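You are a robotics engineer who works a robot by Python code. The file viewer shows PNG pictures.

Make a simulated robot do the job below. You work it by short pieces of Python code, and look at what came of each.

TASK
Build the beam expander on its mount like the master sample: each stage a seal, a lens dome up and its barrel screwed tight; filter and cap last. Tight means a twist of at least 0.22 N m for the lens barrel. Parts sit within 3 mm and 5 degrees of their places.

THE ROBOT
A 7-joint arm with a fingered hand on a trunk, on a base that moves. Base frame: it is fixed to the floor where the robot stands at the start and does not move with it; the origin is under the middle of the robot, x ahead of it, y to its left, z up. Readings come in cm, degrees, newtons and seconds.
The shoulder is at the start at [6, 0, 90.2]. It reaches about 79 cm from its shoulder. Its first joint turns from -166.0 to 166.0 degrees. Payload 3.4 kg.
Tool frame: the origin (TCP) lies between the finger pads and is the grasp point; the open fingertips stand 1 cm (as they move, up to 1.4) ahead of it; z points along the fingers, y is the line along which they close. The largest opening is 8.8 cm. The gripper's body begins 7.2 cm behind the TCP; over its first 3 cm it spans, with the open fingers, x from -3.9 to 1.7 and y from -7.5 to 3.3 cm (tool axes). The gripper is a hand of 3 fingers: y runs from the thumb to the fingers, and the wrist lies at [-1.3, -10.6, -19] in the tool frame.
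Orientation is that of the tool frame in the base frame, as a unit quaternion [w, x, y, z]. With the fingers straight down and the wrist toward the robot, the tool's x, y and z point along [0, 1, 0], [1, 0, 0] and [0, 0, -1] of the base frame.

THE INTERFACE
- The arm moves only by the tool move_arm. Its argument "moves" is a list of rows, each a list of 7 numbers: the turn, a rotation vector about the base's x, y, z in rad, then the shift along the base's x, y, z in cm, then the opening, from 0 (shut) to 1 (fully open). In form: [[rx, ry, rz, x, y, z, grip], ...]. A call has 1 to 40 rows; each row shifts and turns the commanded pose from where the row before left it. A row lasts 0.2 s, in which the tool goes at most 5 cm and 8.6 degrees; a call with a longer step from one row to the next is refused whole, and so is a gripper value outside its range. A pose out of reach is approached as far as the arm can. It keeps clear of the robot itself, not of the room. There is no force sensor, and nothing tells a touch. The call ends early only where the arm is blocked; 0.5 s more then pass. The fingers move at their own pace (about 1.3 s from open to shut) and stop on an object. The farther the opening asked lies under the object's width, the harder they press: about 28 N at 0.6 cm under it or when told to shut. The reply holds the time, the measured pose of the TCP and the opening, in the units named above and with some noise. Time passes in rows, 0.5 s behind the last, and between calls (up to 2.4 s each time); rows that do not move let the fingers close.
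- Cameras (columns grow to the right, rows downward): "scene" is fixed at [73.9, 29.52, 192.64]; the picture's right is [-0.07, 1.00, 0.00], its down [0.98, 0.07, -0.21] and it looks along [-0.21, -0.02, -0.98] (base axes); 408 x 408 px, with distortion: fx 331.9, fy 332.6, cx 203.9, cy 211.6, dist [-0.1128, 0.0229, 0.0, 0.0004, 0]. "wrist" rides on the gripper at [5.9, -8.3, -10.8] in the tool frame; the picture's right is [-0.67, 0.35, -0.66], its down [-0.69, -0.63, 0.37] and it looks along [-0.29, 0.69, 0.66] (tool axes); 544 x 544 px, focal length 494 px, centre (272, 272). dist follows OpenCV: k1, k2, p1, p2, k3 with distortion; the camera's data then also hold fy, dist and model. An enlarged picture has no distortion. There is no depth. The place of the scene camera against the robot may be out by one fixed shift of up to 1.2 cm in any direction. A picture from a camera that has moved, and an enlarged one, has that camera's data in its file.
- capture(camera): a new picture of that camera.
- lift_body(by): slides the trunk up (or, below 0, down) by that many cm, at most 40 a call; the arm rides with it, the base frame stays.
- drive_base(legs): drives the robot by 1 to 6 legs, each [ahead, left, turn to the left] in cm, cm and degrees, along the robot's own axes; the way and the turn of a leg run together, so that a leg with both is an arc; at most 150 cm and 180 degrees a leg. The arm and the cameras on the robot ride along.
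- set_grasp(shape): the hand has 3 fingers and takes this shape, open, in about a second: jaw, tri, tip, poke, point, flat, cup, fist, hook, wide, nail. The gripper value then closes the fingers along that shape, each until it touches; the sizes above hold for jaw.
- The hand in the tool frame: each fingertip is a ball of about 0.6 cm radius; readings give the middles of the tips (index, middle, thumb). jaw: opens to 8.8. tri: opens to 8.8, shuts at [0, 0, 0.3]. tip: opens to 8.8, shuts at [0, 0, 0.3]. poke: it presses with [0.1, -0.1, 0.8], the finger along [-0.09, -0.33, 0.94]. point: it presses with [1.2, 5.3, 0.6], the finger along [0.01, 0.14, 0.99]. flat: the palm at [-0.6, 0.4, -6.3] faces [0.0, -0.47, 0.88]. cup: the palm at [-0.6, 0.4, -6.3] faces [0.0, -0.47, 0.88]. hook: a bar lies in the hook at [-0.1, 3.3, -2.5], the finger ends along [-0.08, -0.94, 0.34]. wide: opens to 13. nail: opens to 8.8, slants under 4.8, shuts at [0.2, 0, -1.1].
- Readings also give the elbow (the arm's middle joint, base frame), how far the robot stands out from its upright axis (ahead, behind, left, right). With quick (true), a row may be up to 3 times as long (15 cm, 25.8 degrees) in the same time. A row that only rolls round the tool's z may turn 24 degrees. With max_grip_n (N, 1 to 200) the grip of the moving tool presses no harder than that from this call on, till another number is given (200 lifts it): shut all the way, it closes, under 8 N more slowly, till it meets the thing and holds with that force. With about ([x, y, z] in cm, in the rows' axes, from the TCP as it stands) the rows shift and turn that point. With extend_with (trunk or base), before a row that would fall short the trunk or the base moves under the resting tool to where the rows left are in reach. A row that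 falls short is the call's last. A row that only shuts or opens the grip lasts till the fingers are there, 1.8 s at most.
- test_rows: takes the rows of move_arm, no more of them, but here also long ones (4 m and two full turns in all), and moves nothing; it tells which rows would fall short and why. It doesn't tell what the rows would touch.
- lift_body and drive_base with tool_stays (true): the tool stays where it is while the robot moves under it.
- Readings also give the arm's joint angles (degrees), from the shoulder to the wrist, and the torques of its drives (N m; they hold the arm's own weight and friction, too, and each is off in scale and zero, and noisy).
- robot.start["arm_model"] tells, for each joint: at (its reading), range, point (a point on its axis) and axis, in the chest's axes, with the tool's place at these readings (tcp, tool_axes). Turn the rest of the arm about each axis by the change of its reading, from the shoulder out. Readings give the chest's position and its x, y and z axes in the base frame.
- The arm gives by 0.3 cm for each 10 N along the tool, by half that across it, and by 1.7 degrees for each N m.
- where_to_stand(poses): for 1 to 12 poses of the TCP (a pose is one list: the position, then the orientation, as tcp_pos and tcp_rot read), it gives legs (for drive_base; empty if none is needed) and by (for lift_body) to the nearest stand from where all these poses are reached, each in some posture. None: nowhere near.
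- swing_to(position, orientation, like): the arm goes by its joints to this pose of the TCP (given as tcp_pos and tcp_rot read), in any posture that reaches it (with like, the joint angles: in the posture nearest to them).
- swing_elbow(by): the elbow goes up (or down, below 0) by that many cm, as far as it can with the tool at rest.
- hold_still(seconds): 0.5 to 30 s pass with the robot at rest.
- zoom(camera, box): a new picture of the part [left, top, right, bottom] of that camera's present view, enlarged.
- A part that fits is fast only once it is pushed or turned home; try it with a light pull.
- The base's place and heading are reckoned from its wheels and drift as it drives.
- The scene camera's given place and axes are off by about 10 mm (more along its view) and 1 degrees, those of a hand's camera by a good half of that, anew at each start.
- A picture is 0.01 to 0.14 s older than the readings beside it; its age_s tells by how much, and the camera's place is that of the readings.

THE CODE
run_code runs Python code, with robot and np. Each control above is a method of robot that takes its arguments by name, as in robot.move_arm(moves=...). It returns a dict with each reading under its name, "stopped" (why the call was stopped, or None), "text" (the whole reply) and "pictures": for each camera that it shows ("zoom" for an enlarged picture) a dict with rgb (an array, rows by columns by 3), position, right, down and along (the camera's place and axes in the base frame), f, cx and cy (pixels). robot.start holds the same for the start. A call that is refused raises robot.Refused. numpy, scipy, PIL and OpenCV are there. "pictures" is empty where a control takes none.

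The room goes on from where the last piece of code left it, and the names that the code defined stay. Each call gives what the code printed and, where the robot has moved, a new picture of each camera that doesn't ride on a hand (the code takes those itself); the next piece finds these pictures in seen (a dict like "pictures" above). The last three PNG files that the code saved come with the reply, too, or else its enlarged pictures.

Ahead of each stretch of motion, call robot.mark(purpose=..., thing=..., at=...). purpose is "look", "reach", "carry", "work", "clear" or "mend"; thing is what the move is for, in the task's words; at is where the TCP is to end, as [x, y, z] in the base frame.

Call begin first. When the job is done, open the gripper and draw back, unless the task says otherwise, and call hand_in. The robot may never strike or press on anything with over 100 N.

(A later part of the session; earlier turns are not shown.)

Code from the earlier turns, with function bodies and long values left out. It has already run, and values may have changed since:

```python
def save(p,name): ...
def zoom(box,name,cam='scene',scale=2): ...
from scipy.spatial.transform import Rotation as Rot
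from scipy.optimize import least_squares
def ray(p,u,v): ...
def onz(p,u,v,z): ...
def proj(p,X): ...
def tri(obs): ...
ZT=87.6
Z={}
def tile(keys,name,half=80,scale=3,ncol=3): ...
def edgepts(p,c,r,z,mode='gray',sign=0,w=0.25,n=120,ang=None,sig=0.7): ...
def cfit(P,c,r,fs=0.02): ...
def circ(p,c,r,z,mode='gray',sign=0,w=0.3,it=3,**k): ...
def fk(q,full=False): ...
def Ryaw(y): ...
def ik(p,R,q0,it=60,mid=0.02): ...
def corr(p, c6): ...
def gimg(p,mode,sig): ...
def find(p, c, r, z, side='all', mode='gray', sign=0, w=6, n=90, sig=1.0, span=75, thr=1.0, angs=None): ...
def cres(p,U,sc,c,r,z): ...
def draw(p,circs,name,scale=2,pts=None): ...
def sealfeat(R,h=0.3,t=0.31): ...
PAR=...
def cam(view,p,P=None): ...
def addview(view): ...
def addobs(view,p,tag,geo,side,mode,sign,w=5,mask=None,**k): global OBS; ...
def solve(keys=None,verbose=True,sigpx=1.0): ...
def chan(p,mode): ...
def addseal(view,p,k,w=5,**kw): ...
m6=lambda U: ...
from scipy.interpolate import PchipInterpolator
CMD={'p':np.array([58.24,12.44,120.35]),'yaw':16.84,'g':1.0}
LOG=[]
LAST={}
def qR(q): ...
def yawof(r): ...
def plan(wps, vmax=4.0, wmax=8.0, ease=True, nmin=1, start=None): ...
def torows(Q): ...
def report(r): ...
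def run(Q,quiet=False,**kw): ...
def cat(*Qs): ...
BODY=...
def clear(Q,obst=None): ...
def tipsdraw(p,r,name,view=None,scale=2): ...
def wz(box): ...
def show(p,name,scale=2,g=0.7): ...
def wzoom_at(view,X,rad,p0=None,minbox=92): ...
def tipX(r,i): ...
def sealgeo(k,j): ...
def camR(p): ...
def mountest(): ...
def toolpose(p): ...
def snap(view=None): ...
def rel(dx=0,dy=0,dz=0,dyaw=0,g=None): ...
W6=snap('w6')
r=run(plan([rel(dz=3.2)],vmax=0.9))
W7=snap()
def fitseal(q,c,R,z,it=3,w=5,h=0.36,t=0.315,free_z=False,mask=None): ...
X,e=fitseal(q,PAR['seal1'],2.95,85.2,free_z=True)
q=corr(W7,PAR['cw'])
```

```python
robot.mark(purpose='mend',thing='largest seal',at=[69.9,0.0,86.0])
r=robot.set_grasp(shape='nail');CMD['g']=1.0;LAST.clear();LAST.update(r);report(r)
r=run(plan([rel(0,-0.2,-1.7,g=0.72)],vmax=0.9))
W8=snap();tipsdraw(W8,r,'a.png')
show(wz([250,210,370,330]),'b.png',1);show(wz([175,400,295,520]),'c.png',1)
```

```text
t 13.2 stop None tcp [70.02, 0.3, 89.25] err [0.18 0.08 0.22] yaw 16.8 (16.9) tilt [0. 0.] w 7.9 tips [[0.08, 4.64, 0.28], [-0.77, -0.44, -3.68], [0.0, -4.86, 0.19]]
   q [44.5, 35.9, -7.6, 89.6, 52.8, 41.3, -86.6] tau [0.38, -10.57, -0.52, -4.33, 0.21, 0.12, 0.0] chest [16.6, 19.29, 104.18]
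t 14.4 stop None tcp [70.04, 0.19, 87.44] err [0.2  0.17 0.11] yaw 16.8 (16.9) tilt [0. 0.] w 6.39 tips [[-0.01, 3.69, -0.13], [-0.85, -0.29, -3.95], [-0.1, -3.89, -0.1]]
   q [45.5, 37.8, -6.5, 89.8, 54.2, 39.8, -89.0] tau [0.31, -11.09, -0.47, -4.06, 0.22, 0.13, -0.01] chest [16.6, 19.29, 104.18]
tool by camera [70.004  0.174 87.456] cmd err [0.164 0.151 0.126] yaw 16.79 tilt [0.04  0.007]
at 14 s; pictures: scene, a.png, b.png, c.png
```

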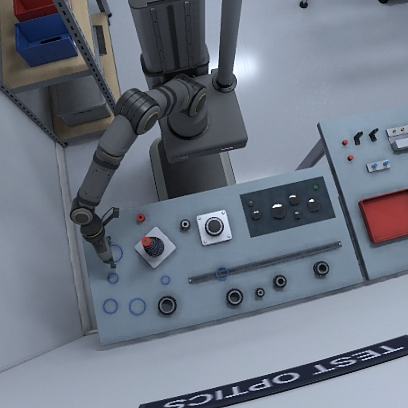

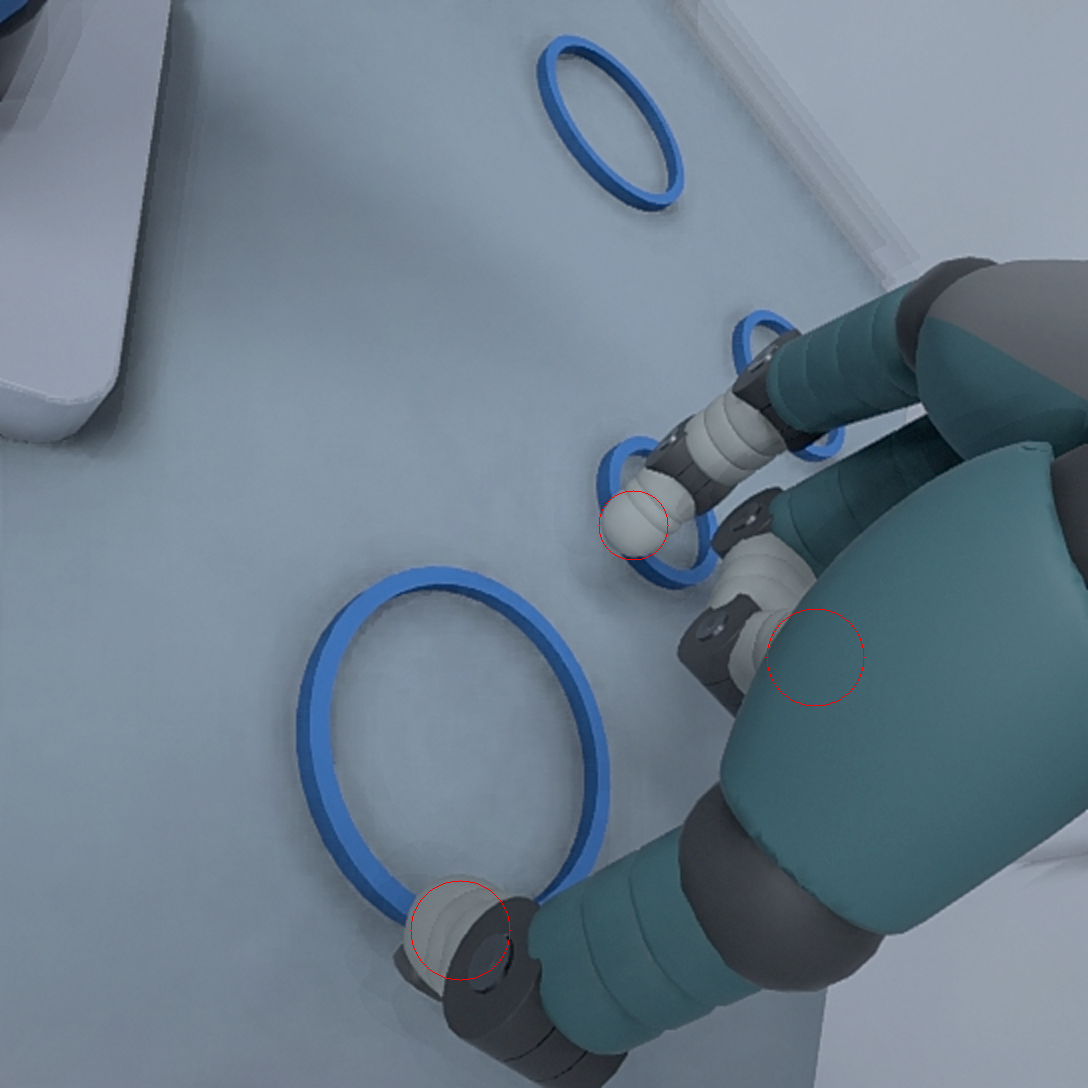

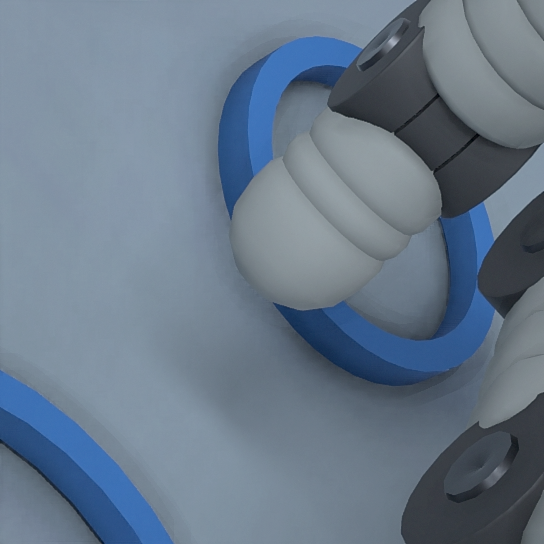

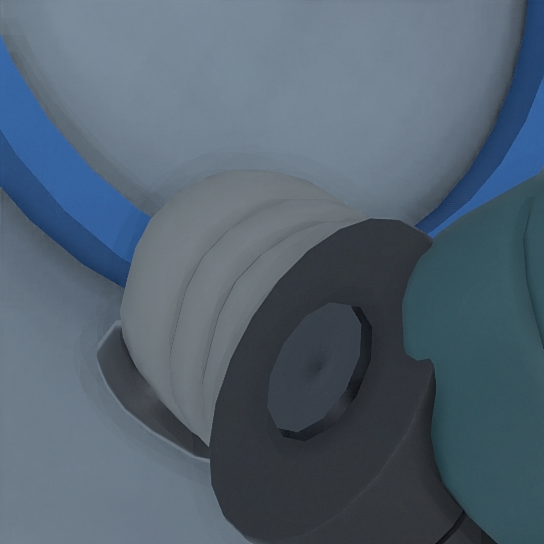

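```python
CMD['p']=CMD['p']+np.array([0.16,0.12,0.16])
q=corr(W8,PAR['cw']);X,e=fitseal(q,PAR['seal1'],2.95,85.2,free_z=True);print(X,e)
ring=np.array([69.9,0.0,85.2])
g=ring-Ryaw(16.85)@[0.15,2.79-0.05,0]
r=run(plan([(g[0],g[1],86.3,16.85,0.16)],vmax=0.7),max_grip_n=200)
W9=snap();tipsdraw(W9,r,'a.png')
show(wz([215,270,365,420]),'b.png')
```

```text
[69.842 -0.09  85.119] 0.24685030198401628
t 16.3 stop None tcp [67.21, -1.03, 86.33] err [-0.11 -0.09  0.03] yaw 16.8 (16.9) tilt [0.07 0.09] w 2.03 tips [[0.2, 1.31, -1.09], [-0.69, -0.32, -3.97], [0.18, -1.75, -1.05]]
   q [49.4, 36.4, -5.3, 94.8, 56.8, 39.1, -95.6] tau [0.16, -10.76, -0.31, -4.08, 0.15, 0.23, 0.04] chest [16.59, 19.29, 104.18]
tool by camera [67.282 -0.912 86.372] cmd err [-0.039  0.026  0.072] yaw 16.84 tilt [0.061 0.057]
at 16 s; pictures: scene, a.png, b.png
```

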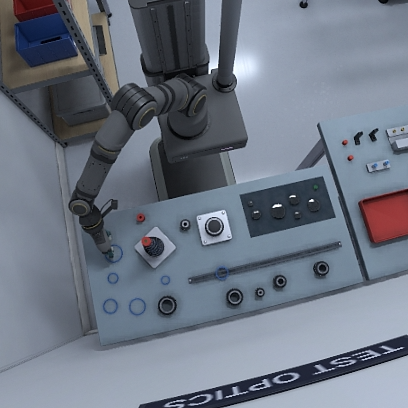

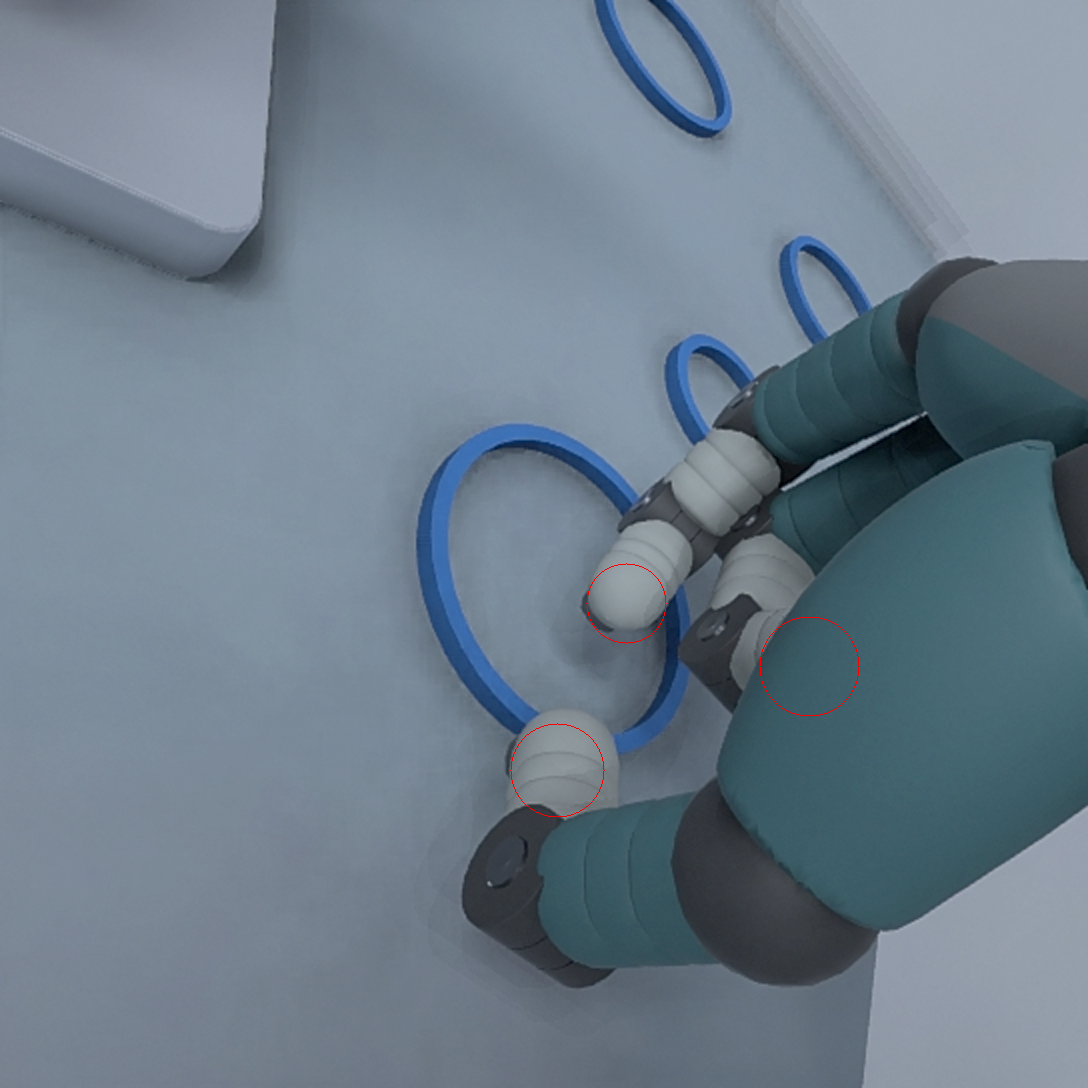

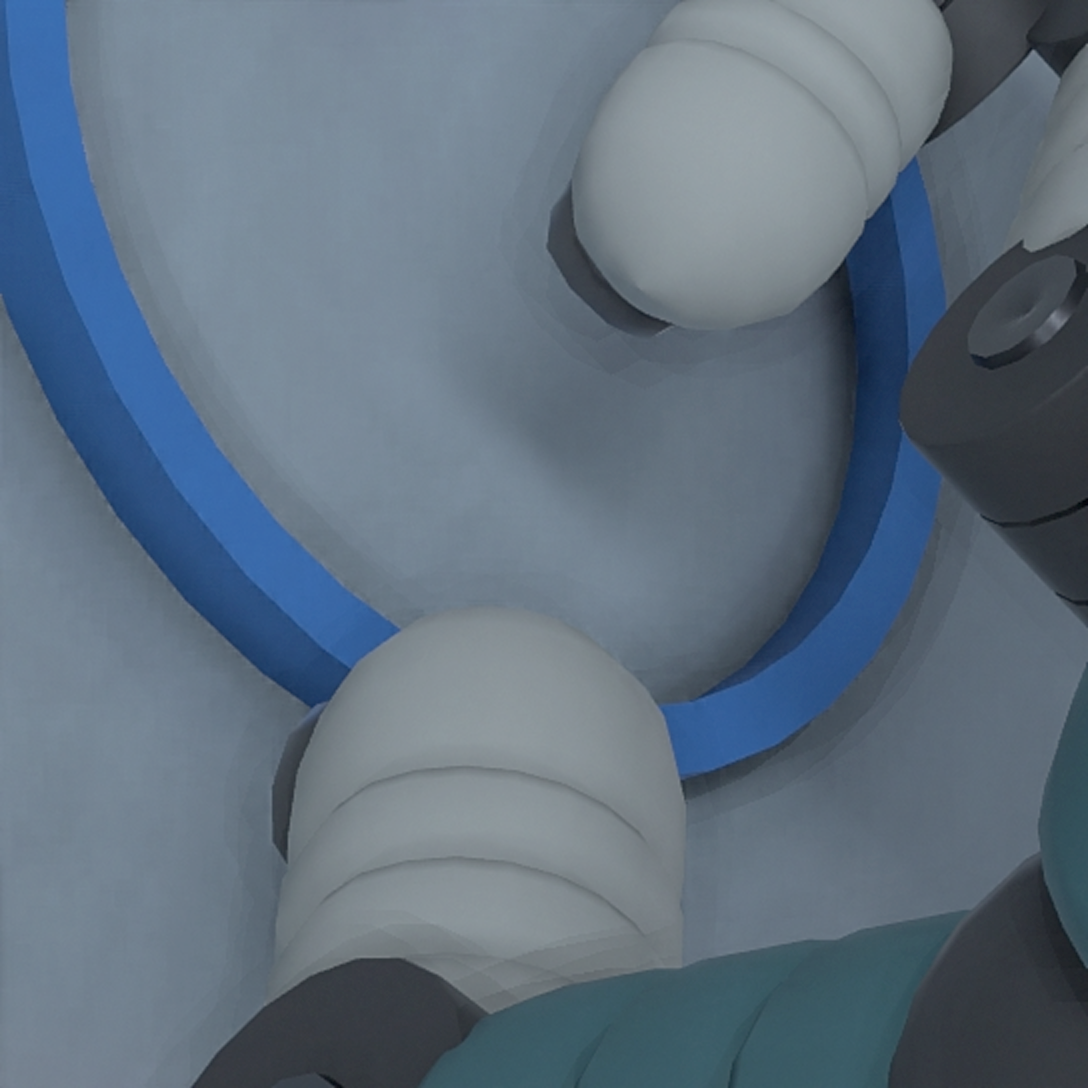

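```python
W9=robot.capture(camera='wrist')['pictures']['wrist']
def toolcam(p):
    # the picture's camera, in the tool frame
    Rs,t,_=MOUNT
    q=dict(p);q['position']=t.copy();q['right'],q['down'],q['along']=Rs.T
    return corr(q,PAR['cw'])
print(mountest());MOUNT=mountest()
def onx(q,u,v,x):
    d=ray(q,u,v);o=q['position'];return o+d*(x-o[0])/d[0]
tq=toolcam(W9)
print('thumb tip',onx(tq,282,380,0.18),'pin',onx(tq,253.5,430,0.85),'index tip',onx(tq,314,296.5,0.2),'pin',onx(tq,322.5,250,0.8))
f=150/1088
print('index nail',onx(tq,215+548*f,270+245*f,0.6),onx(tq,215+655*f,270+336*f,-0.2),'thumb nail',onx(tq,215+315*f,270+707*f,0.6),onx(tq,215+273*f,270+800*f,0.6))
tq8=toolcam(W8);print('6.4: thumb',onx(tq8,228.5,463,-0.1),onx(tq8,244,481,0.6),'index',onx(tq8,316.5,262,0),onx(tq8,335.5,222.5,0.6))
def ringtool(p,X0,R,free_z=True,**k):
    q=corr(p,PAR['cw']);X,e=fitseal(q,X0,R,X0[2],free_z=free_z,**k)
    Rs,t,_=MOUNT;Rt=camR(p)@Rs.T;tt=p['position']-Rt@t
    return X,Rt.T@(X-tt),e
print(ringtool(W9,ring,2.95))
show(wz([215,270,365,420]),'b.png',1)
```

```text
(array([[-0.67 , -0.685, -0.285],
       [ 0.348, -0.63 ,  0.695],
       [-0.656,  0.366,  0.66 ]]), array([  5.928,  -8.425, -10.875]), array([0.074, 0.066, 0.059]))
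thumb tip [ 0.18  -1.81  -1.206] pin [ 0.85  -3.864 -1.994] index tip [ 0.2    1.316 -1.117] pin [ 0.8    2.628 -1.512]
index nail [ 0.6    0.798 -0.733] [-0.2    1.155 -0.447] thumb nail [ 0.6   -1.551 -0.593] [ 0.6   -1.974 -0.601]
6.4: thumb [-0.1   -3.757  0.043] [ 0.6   -4.841 -1.996] index [ 0.     3.808 -0.081] [ 0.6    4.581 -1.217]
(array([69.769, -0.036, 85.278]), array([0.117, 2.632, 1.097]), np.float64(0.2396984590271085))
at 16 s; pictures: b.png
```

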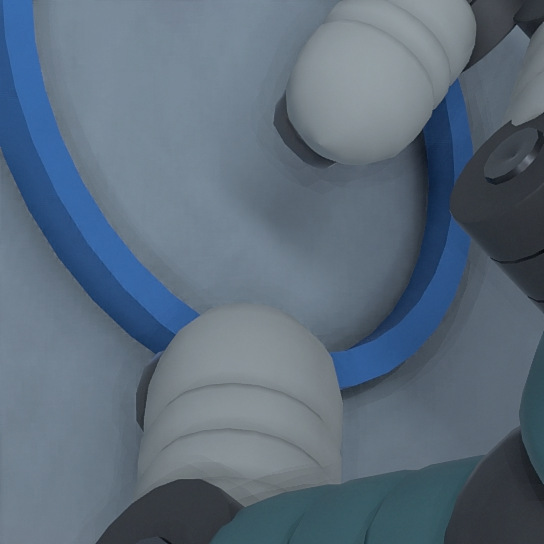

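```python
r=run(plan([rel(0,0,-1.65)],vmax=0.6))
W10=snap();print(ringtool(W10,ring,2.95));show(wz([215,270,365,420]),'a.png')
```

```text
t 17.5 stop None tcp [67.27, -1.04, 84.72] err [-0.05 -0.1   0.07] yaw 16.8 (16.9) tilt [0.07 0.09] w 1.43 tips [[0.21, 1.28, -1.03], [-0.66, -0.28, -3.94], [0.2, -1.37, -1.11]]
   q [50.4, 38.4, -4.1, 95.0, 58.4, 37.6, -98.2] tau [0.69, -10.34, -0.26, -3.72, 0.29, 0.15, -0.04] chest [16.59, 19.29, 104.18]
tool by camera [67.289 -1.019 84.758] cmd err [-0.033 -0.082  0.108] yaw 16.77 tilt [ 0.026 -0.044]
(array([69.881, -0.078, 85.236]), array([ 0.151,  2.751, -0.475]), np.float64(0.21971406394842372))
at 17 s; pictures: scene, a.png
```

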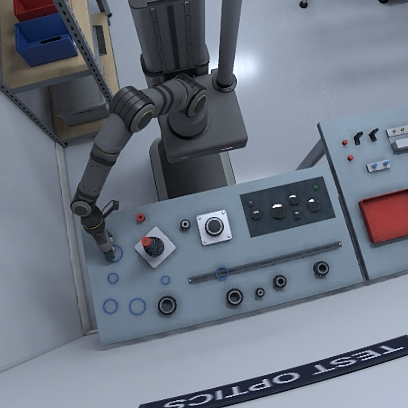

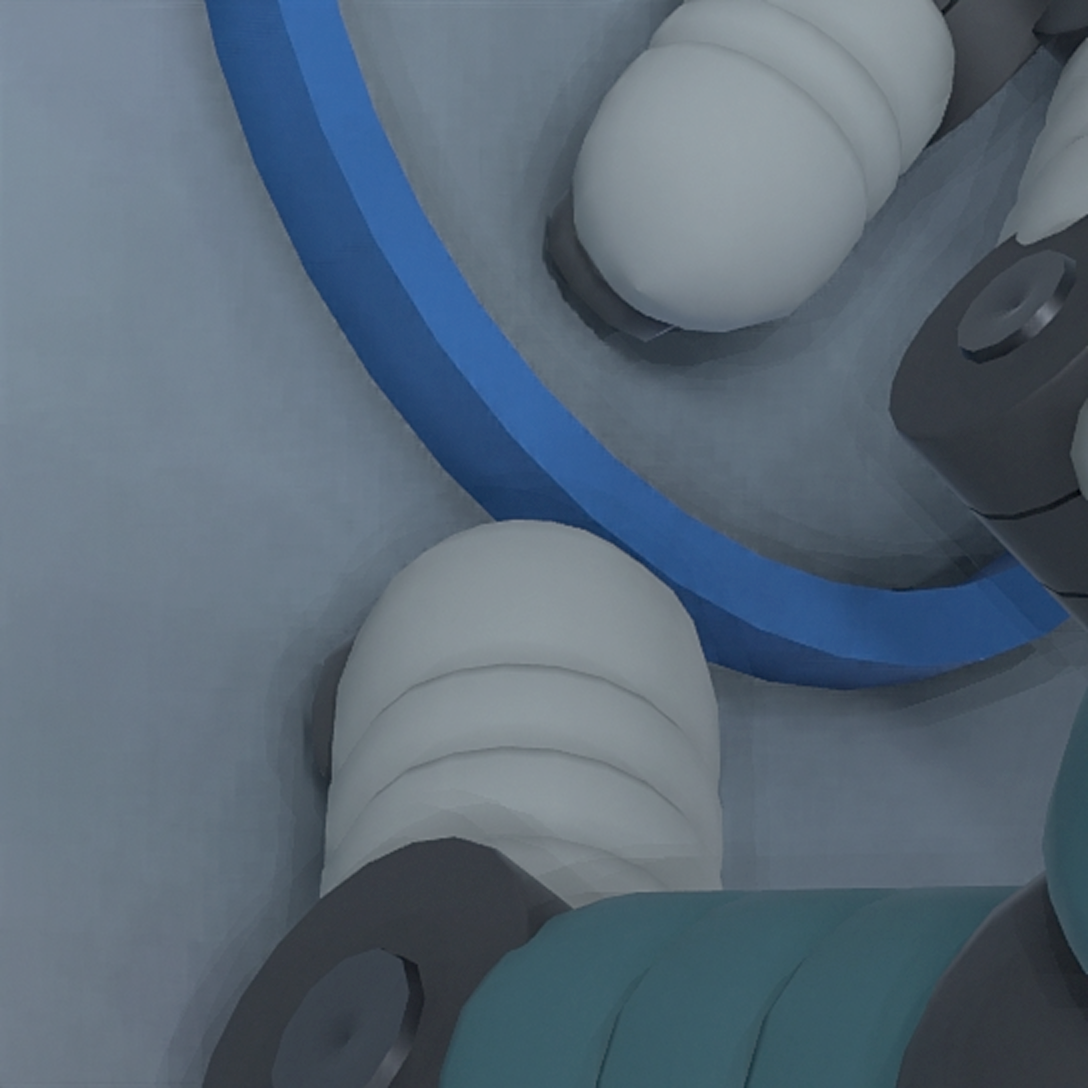

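```python
r=run(cat(plan([rel(dz=-0.08)]),np.array([rel(dz=-0.08),rel(dz=-0.08,g=0)])),max_grip_n=5)
W11=snap();print(ringtool(W11,ring,2.95));show(wz([215,270,365,420]),'a.png')
```

```text
t 19.0 stop None tcp [67.44, -1.12, 84.58] err [ 0.12 -0.18  0.01] yaw 16.8 (16.9) tilt [0. 0.] w 0.0 tips [[0.36, 0.37, -1.14], [-0.67, -0.32, -4.28], [0.24, -0.84, -1.14]]
   q [50.4, 38.7, -4.1, 94.7, 58.4, 37.6, -98.3] tau [0.42, -10.41, -0.53, -3.77, 0.12, 0.27, 0.03] chest [16.59, 19.29, 104.18]
tool by camera [67.322 -1.034 84.496] cmd err [ 0.001 -0.096 -0.074] yaw 16.83 tilt [-0.072 -0.021]
(array([69.601,  0.168, 85.08 ]), array([ 0.478,  2.533, -0.592]), np.float64(0.2507194267927244))
at 19 s; pictures: scene, a.png
```

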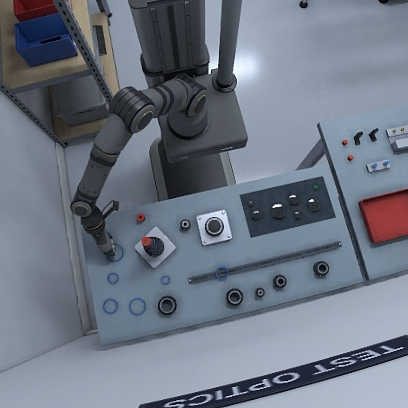

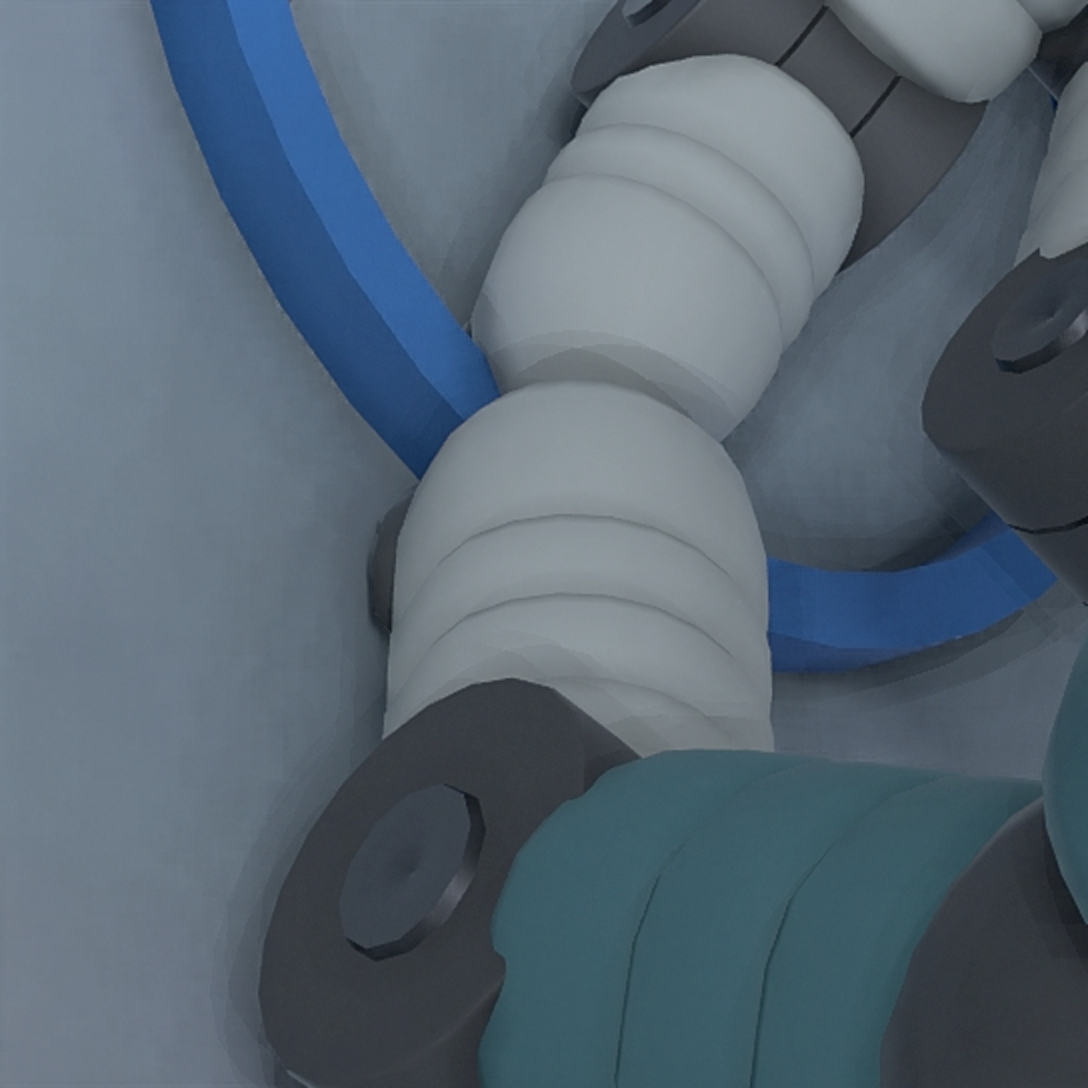

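```python
robot.mark(purpose='carry',thing='largest seal',at=[56,31,88])
r=run(plan([rel(dz=2.4)],vmax=0.8))
W12=snap();show(W12,'a.png');show(wz([215,270,365,420]),'b.png')
```

```text
t 20.6 stop None tcp [67.31, -0.94, 86.84] err [-0.01 -0.   -0.13] yaw 16.8 (16.9) tilt [0. 0.] w 0.0 tips [[0.4, 0.31, -0.95], [-0.72, -0.28, -4.62], [0.24, -0.84, -1.14]]
   q [49.3, 35.5, -5.4, 94.9, 56.0, 39.6, -94.7] tau [0.65, -10.95, -0.39, -3.76, 0.18, 0.3, -0.02] chest [16.59, 19.29, 104.18]
tool by camera [67.326 -1.005 86.89 ] cmd err [ 0.005 -0.067 -0.08 ] yaw 16.86 tilt [0.094 0.012]
at 21 s; pictures: scene, a.png, b.png
```

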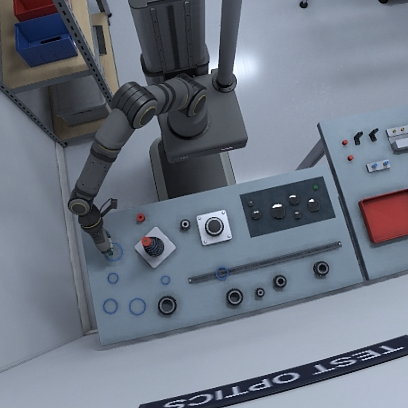

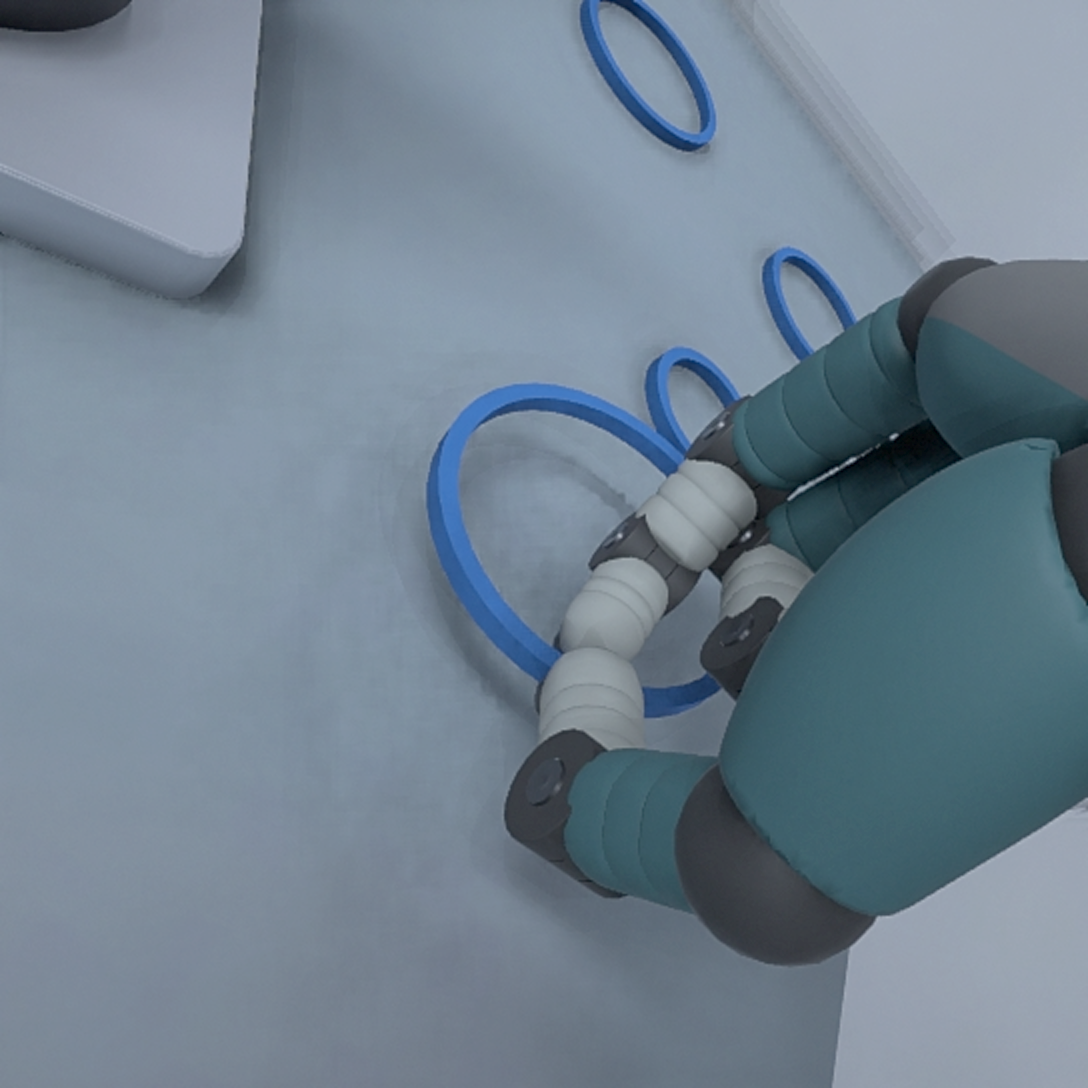

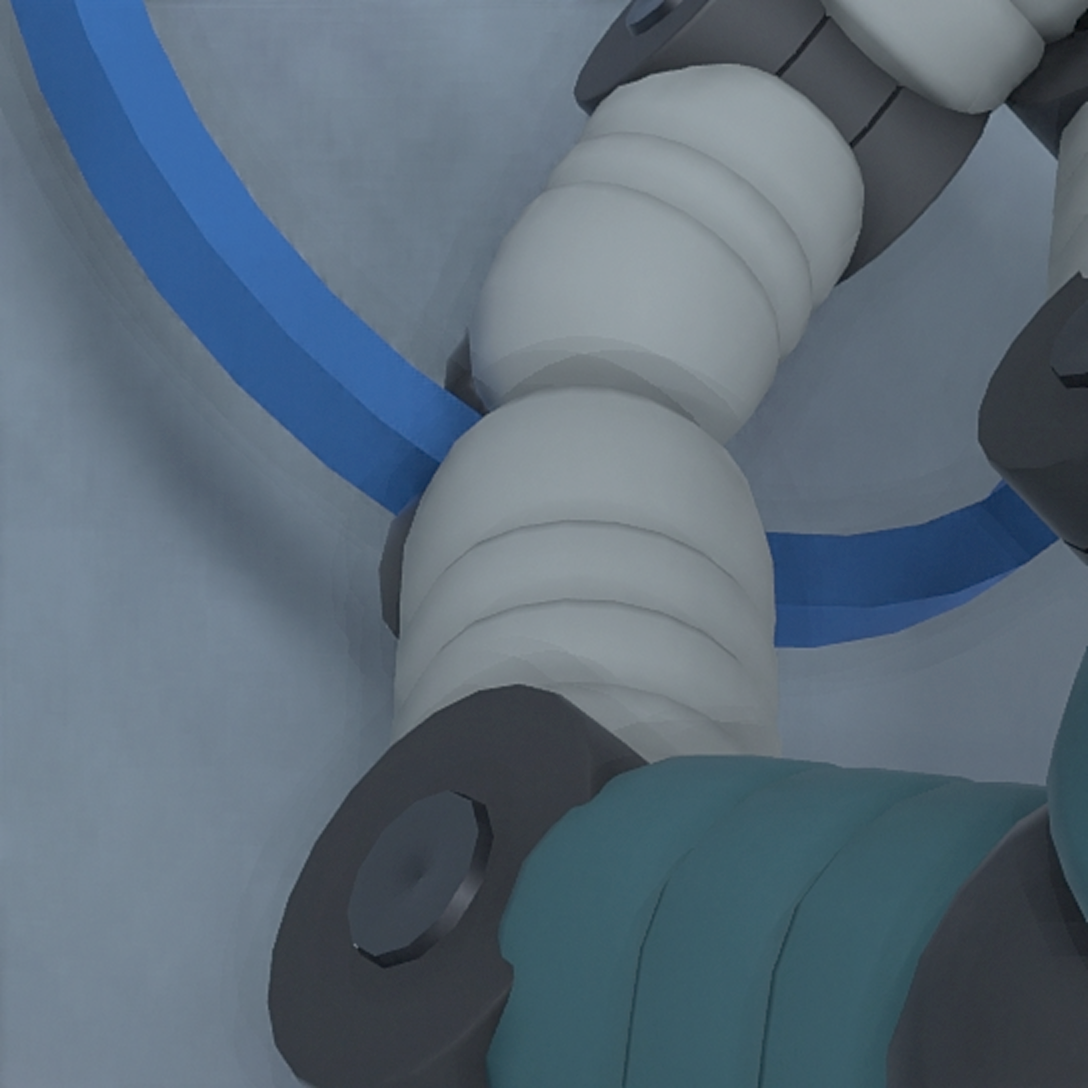

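```python
def xform(q,Rm,t):
    # camera q expressed in a frame with axes Rm at t
    o=dict(q);o['position']=Rm.T@(np.array(q['position'])-t)
    for k in ('right','down','along'):o[k]=Rm.T@np.array(q[k])
    return o
FL=np.diag([-1.,1,-1])  # hand frame with z up: (-x, y, -z) of the tool
def handcam(p): return xform(toolcam(p),FL,np.zeros(3))
def tiltR(a): return Rot.from_rotvec([a[0],a[1],0]).as_matrix()
def fitbody(qs,x0,feats,ws=(6,4,3),mask=None,tiltsd=None,fixz=False,n=50):
    # x=(cx,cy,z,ax,ay); feats=(r,h,side,mode,sign,thr)
    if isinstance(qs,dict): qs=[qs]
    x=np.array(x0,float);z0=x[2]
    for w in ws:
        F=[]
        for q in qs:
            ql=xform(q,tiltR(x[3:]),x[:3])
            for ft in feats:
                rr,hh,s,m,sg,thr=ft[:6];kw=ft[6] if len(ft)>6 else {}
                U,sc=find(ql,(0,0),rr,hh,s,m,sg,w,n=n,thr=thr,**kw)
                if mask is not None and len(U): mm=mask(q,U);U,sc=U[mm],sc[mm]
                if len(U):F.append((q,U,sc,rr,hh))
        def f(x):
            Rm=tiltR(x[3:]);o=[cres(xform(q,Rm,x[:3]),U,sc,(0,0),rr,hh) for q,U,sc,rr,hh in F]
            o=np.concatenate(o);o=np.sign(o)*np.sqrt(np.log1p((o/0.6)**2))*0.6
            return np.r_[o,(x[2]-z0)*(1e3 if fixz else 1e-2),x[3:]/(np.radians(tiltsd) if tiltsd else 1e2)]
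        s=least_squares(f,x);x=s.x
    res=s.fun[:-3]
    return x,dict(n=len(res),inl=int((np.abs(res)<0.7).sum()),med=round(float(np.median(np.abs(res))),2))
def sealF(R,h=0.36,t=0.315): return [(R,h,'far','blue',-1,4),(R,0,'near','nblue',-1,4),(R-t,h,'near','blue',1,4),(R-t,0,'far','nblue',1,4)]
def drawbody(q,x,feats,name,scale=2):
    draw(xform(q,tiltR(x[3:]),x[:3]),[((0,0),f[0],f[1]) for f in feats],name,scale)
hq=handcam(W12)
# start from hand-picked points on the top face's outer and inner edges
Uo=np.array([(530,383),(590,395),(640,420),(680,452),(465,408),(440,470),(452,530)])/2
Ui=np.array([(459,480),(470,545),(510,608),(555,648),(690,684),(650,687)])/2
f=lambda x:np.r_[cres(xform(hq,tiltR(x[3:]),x[:3]),Uo,30,(0,0),2.95,0.36),cres(xform(hq,tiltR(x[3:]),x[:3]),Ui,30,(0,0),2.635,0.36),x[3:]*3]
x0=least_squares(f,[-1,2.4,0.6,0,0],loss='soft_l1').x;print(x0)
zr=wz([195,170,395,370])
x,info=fitbody(handcam(zr),x0,sealF(2.95),ws=(12,8,4,3));print(x[:3],np.degrees(x[3:]),info)
drawbody(handcam(zr),x,sealF(2.95),'a.png');HOLD=x
```

```text
[-0.603  2.423  0.378 -0.033 -0.212]
[-0.605  2.457  0.335] [ -1.547 -11.926] {'n': 130, 'inl': 108, 'med': 0.4}
at 21 s; pictures: a.png
```

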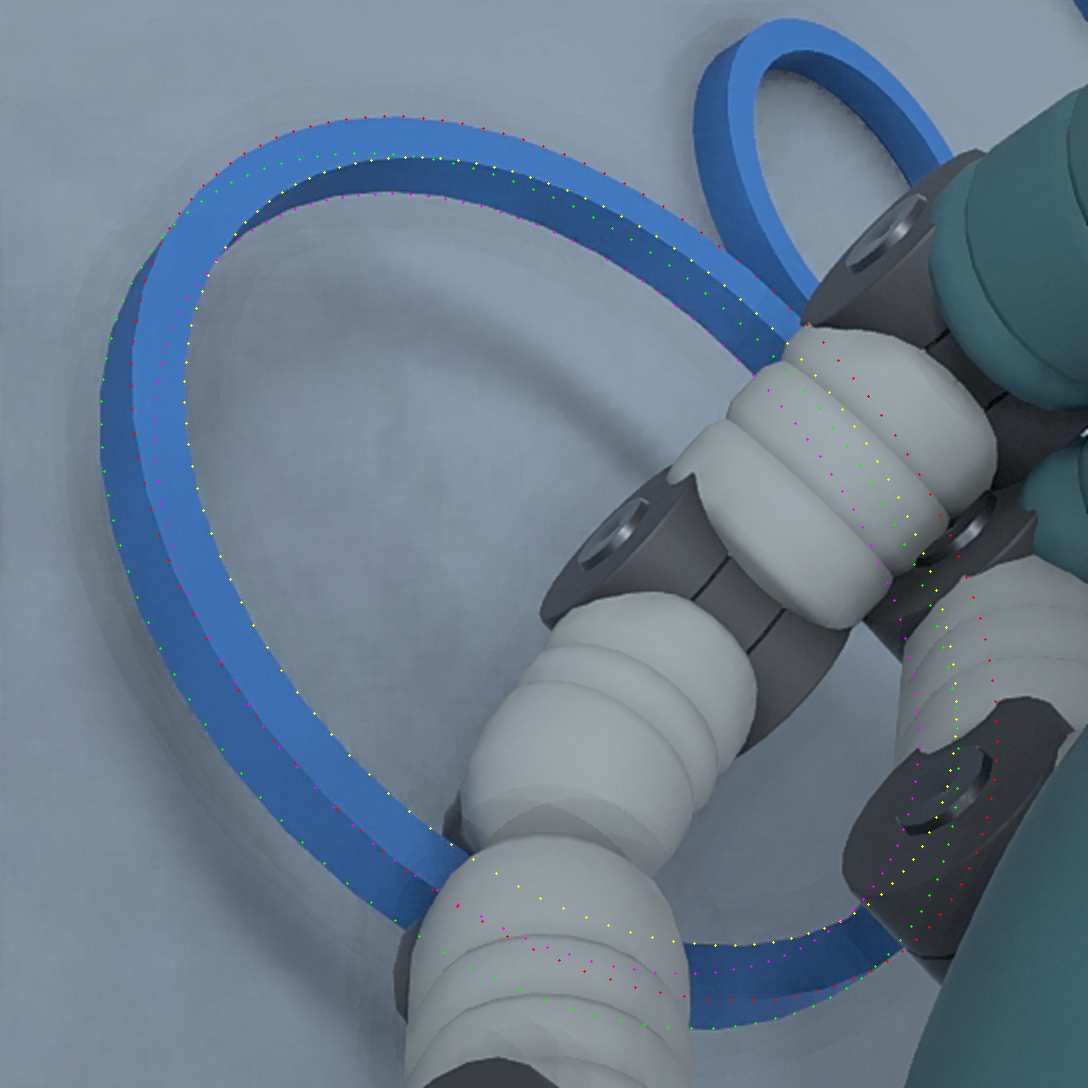

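```python
CMD['tilt']=np.zeros(2)
def Rof(q): return Rot.from_rotvec(np.radians([q[5],q[6],0])).as_matrix()@Ryaw(q[3])
def cur(): return np.r_[CMD['p'],CMD['yaw'],CMD['g'],CMD['tilt']]
def full(w): w=list(w);return w+[0.,0.]*(len(w)==5)
def rel(dx=0,dy=0,dz=0,dyaw=0,g=None):
    q=cur()+np.array([dx,dy,dz,dyaw,0,0,0.])
    if g is not None:q[4]=g
    return q
def plan(wps,vmax=4.0,wmax=8.0,ease=True,nmin=1,start=None):
    s0=start if start is not None else cur()
    A=np.array([s0]+[full(w) for w in wps],float)
    cost=lambda d:np.maximum(np.linalg.norm(d[:,:3],axis=1)/vmax,np.linalg.norm(d[:,[3,5,6]],axis=1)/wmax)
    d=np.diff(A,axis=0);t=np.r_[0,np.cumsum(np.maximum(cost(d),1e-3))]
    f=PchipInterpolator(t,A) if len(A)>2 else (lambda s:A[0]+np.outer(s/t[-1],d[0]))
    s=np.linspace(0,t[-1],600);c=np.r_[0,np.cumsum(np.maximum(cost(np.diff(f(s),axis=0)),1e-9))]
    if ease and c[-1]>2.0:
        n=max(int(np.ceil(c[-1]+1.0)),nmin);wts=np.ones(n);wts[0]=0.55;wts[-1]=0.45
    else:
        n=max(int(np.ceil(c[-1]-1e-4)),nmin);wts=np.ones(n)
    Q=f(np.interp(np.r_[0,np.cumsum(wts)]/wts.sum()*c[-1],c,s));Q[0]=A[0];Q[-1]=A[-1]
    return Q
def torows(Q):
    return [[*map(float,Rot.from_matrix(Rof(b)@Rof(a).T).as_rotvec()),*map(float,b[:3]-a[:3]),float(np.clip(b[4],0,1))] for a,b in zip(Q[:-1],Q[1:])]
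def run(Q,quiet=False,**kw):
    rows=torows(Q)
    for i in range(0,len(rows),40):
        r=robot.move_arm(moves=rows[i:i+40],**kw)
        q=Q[min(i+40,len(rows))]
        CMD['p']=q[:3].copy();CMD['yaw']=q[3];CMD['g']=q[4];CMD['tilt']=q[5:7].copy()
        LAST.clear();LAST.update(r);LOG.append((dict(CMD),{k:v for k,v in r.items() if k!='pictures'}))
        if r['stopped']: print('STOPPED',r['text']);break
    if not quiet: report(r)
    return r
def clear(Q,obst=None,extra=[]):
    ob=obst or [(PAR['scap'][:2],85.2,103.4,3.2,1.4)]
    best=(99,None)
    for i,q in enumerate(Q):
        R=Rof(q);wd=q[4]*4.4+0.6
        for b,rb in BODY+[([0,wd,0.0],1.3),([0,-wd,0.0],0.8)]+extra:
            X=q[:3]+R@np.array(b)
            for c,z0,z1,r0,r1 in ob:
                zz=np.linspace(z0,z1,20);rr=np.linspace(r0,r1,20)
                dd=np.hypot(np.maximum(np.hypot(*(X[:2]-c))-rr,0),X[2]-zz).min()-rb
                if dd<best[0]:best=(round(float(dd),1),i,b)
    return best
def scenexy(k,uv_old,h):
    return onz(cam('scene',Z[k]),*proj(Z[k],uv_old),PAR['zt'][0]+h)
M=scenexy('mount',[56.483,31.51,ZT+3],3.5);print(M)
g=M-Ryaw(17)@FL@np.r_[HOLD[:2],0]
Q=plan([(65,0.5,91,16.85,0),(56.5,9,97,16.85,0),(54.5,21,97.5,16.85,0),(g[0],g[1],92.5,16.85,0)],vmax=3.2)
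print(len(Q),clear(Q,extra=[([0.6,2.5,0],3.0)]));print(robot.test_rows(moves=torows(Q))['text'])
```

```text
[58.662 32.204 88.691]
16 (3.5, 7, [0.6, 2.5, 0])
every row is in reach
fingertips at the last pose, as now bent (base frame): [[56.6, 31.4, 93.5], [56.4, 30.2, 97.1], [55.6, 30.9, 93.7]]
at 21 s; pictures: scene
```

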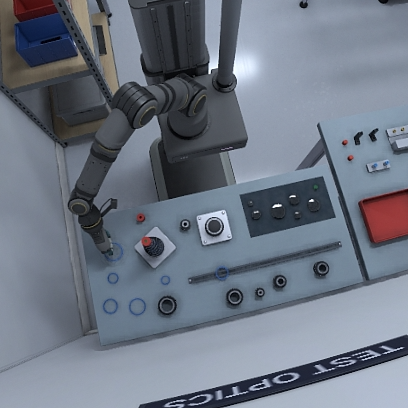

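```python
robot.mark(purpose='carry',thing='largest seal',at=[float(g[0]),float(g[1]),88.3])
r=run(Q)
W13=snap('w13');show(W13,'a.png')
zr=wz([195,170,395,370]);show(zr,'b.png')
zoom([180,192,248,260],'c.png')
```

```text
t 25.1 stop None tcp [56.55, 30.87, 92.56] err [ 0.06 -0.04  0.06] yaw 16.8 (16.9) tilt [ 0.09 -0.07] w 0.0 tips [[0.4, 0.31, -0.95], [-0.67, -0.32, -4.72], [0.17, -0.77, -1.09]]
   q [34.6, -8.6, 29.6, 141.0, 35.1, 11.5, -36.1] tau [0.0, -2.68, -0.84, -4.04, 0.08, -0.23, -0.01] chest [16.69, 19.38, 104.13]
tool by camera [56.431 30.902 92.555] cmd err [-0.058 -0.006  0.055] yaw 16.80 tilt [ 0.14  -0.087]
at 25 s; pictures: scene, a.png, b.png, c.png
```

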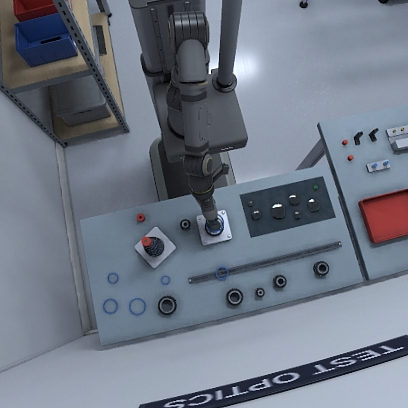

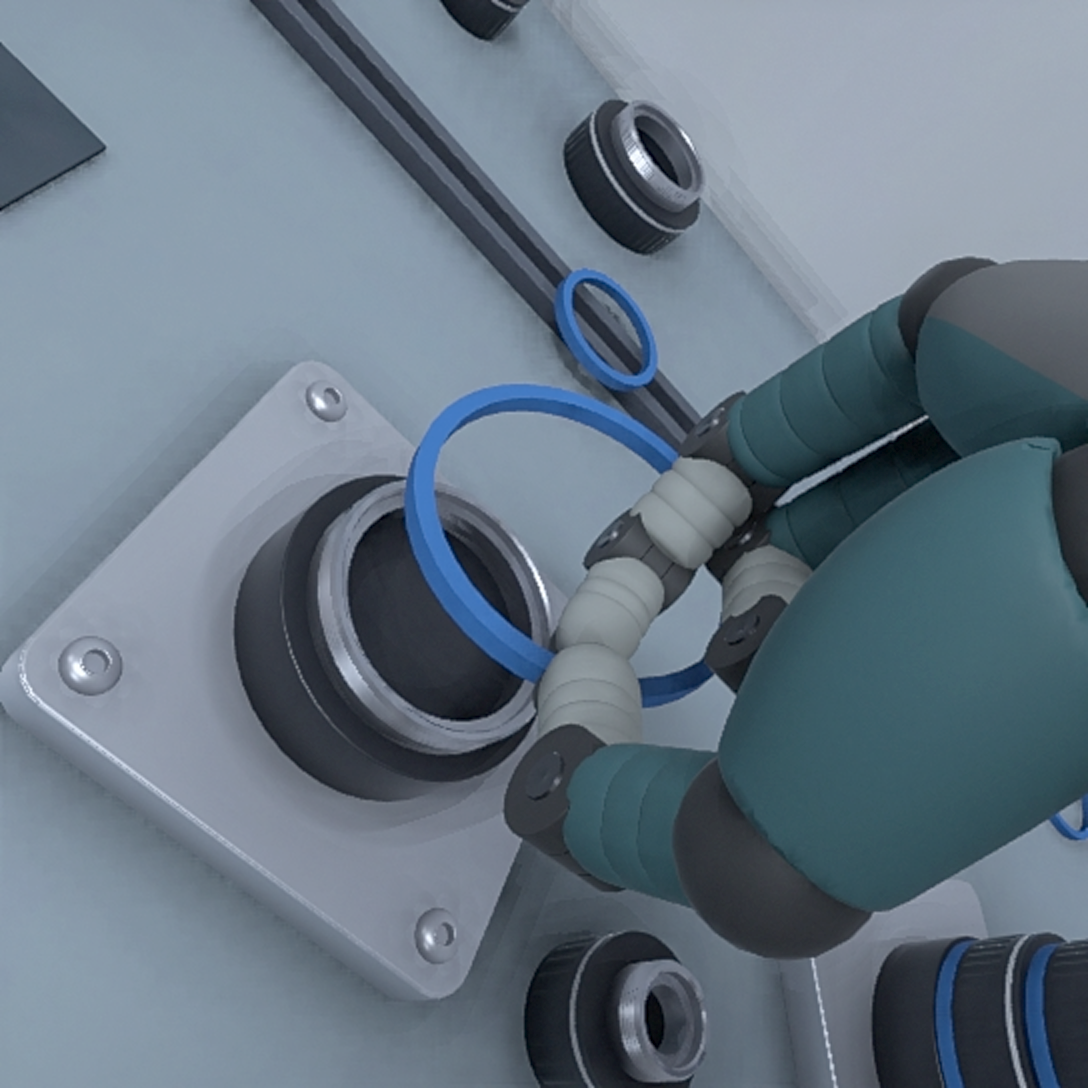

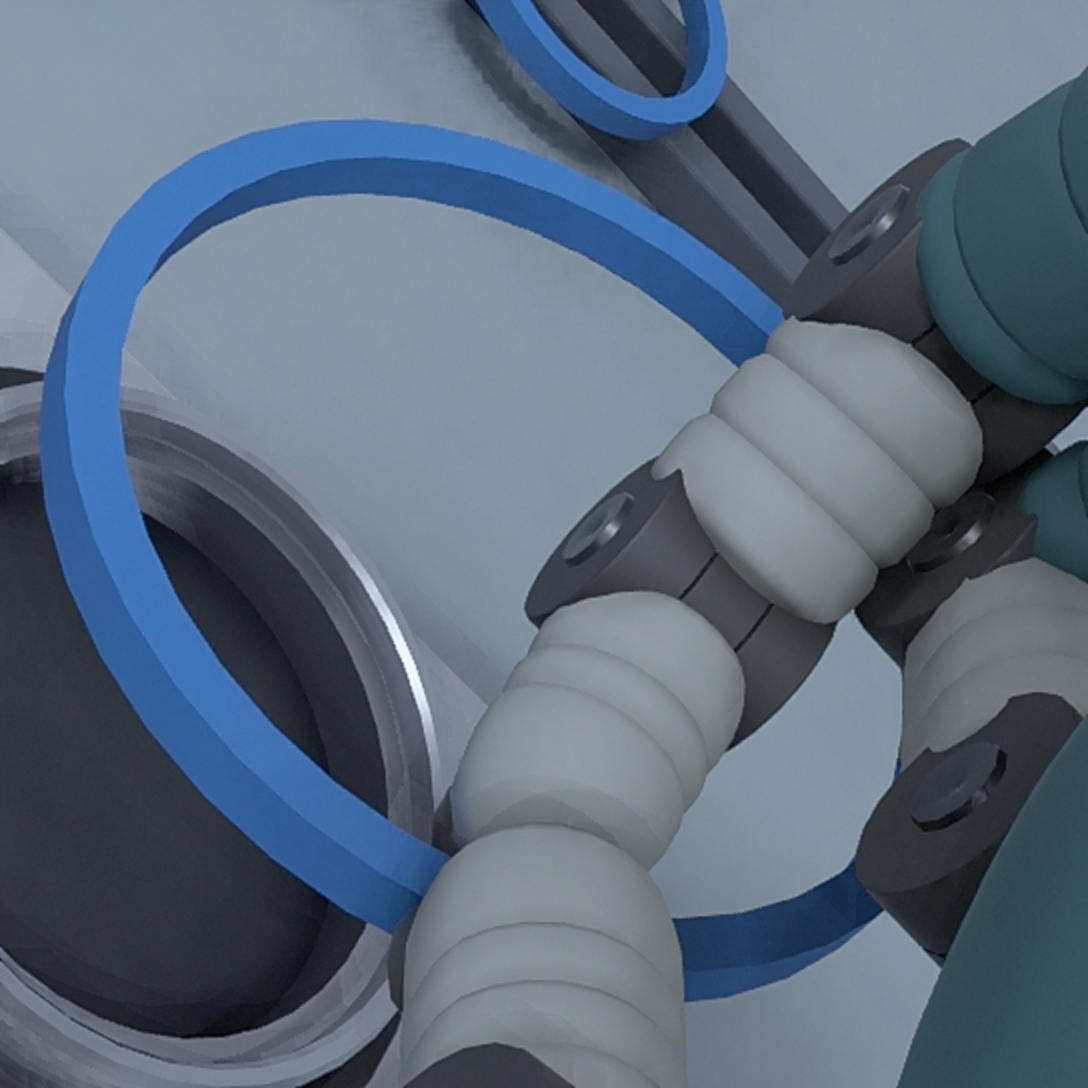

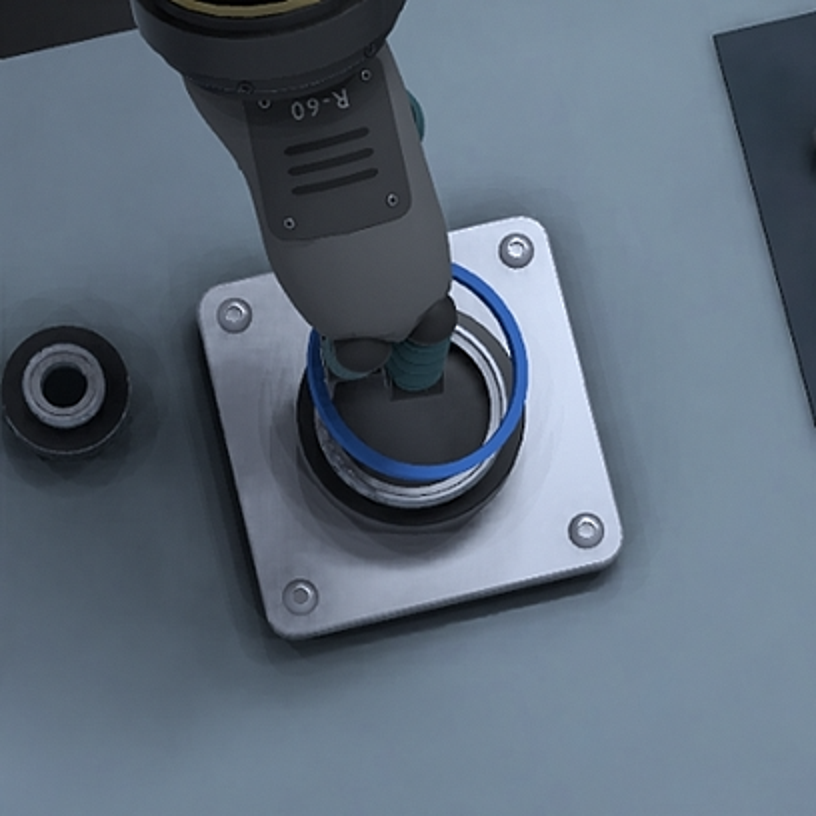

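```python
x,info=fitbody(handcam(zr),HOLD,sealF(2.95),ws=(25,14,8,4,3));print(x[:3],np.degrees(x[3:]),info);HOLD=x
zm=wz([105,225,295,415]);show(zm,'a.png')
zB=wz([272,40,364,132]);show(zB,'b.png')
zF=wz([255,444,355,544]);show(zF,'c.png')
z4s=wz([258,118,350,210])
```

```text
[-0.821  2.434  0.209] [ -1.096 -16.587] {'n': 112, 'inl': 107, 'med': 0.36}
at 25 s; pictures: a.png, b.png, c.png
```

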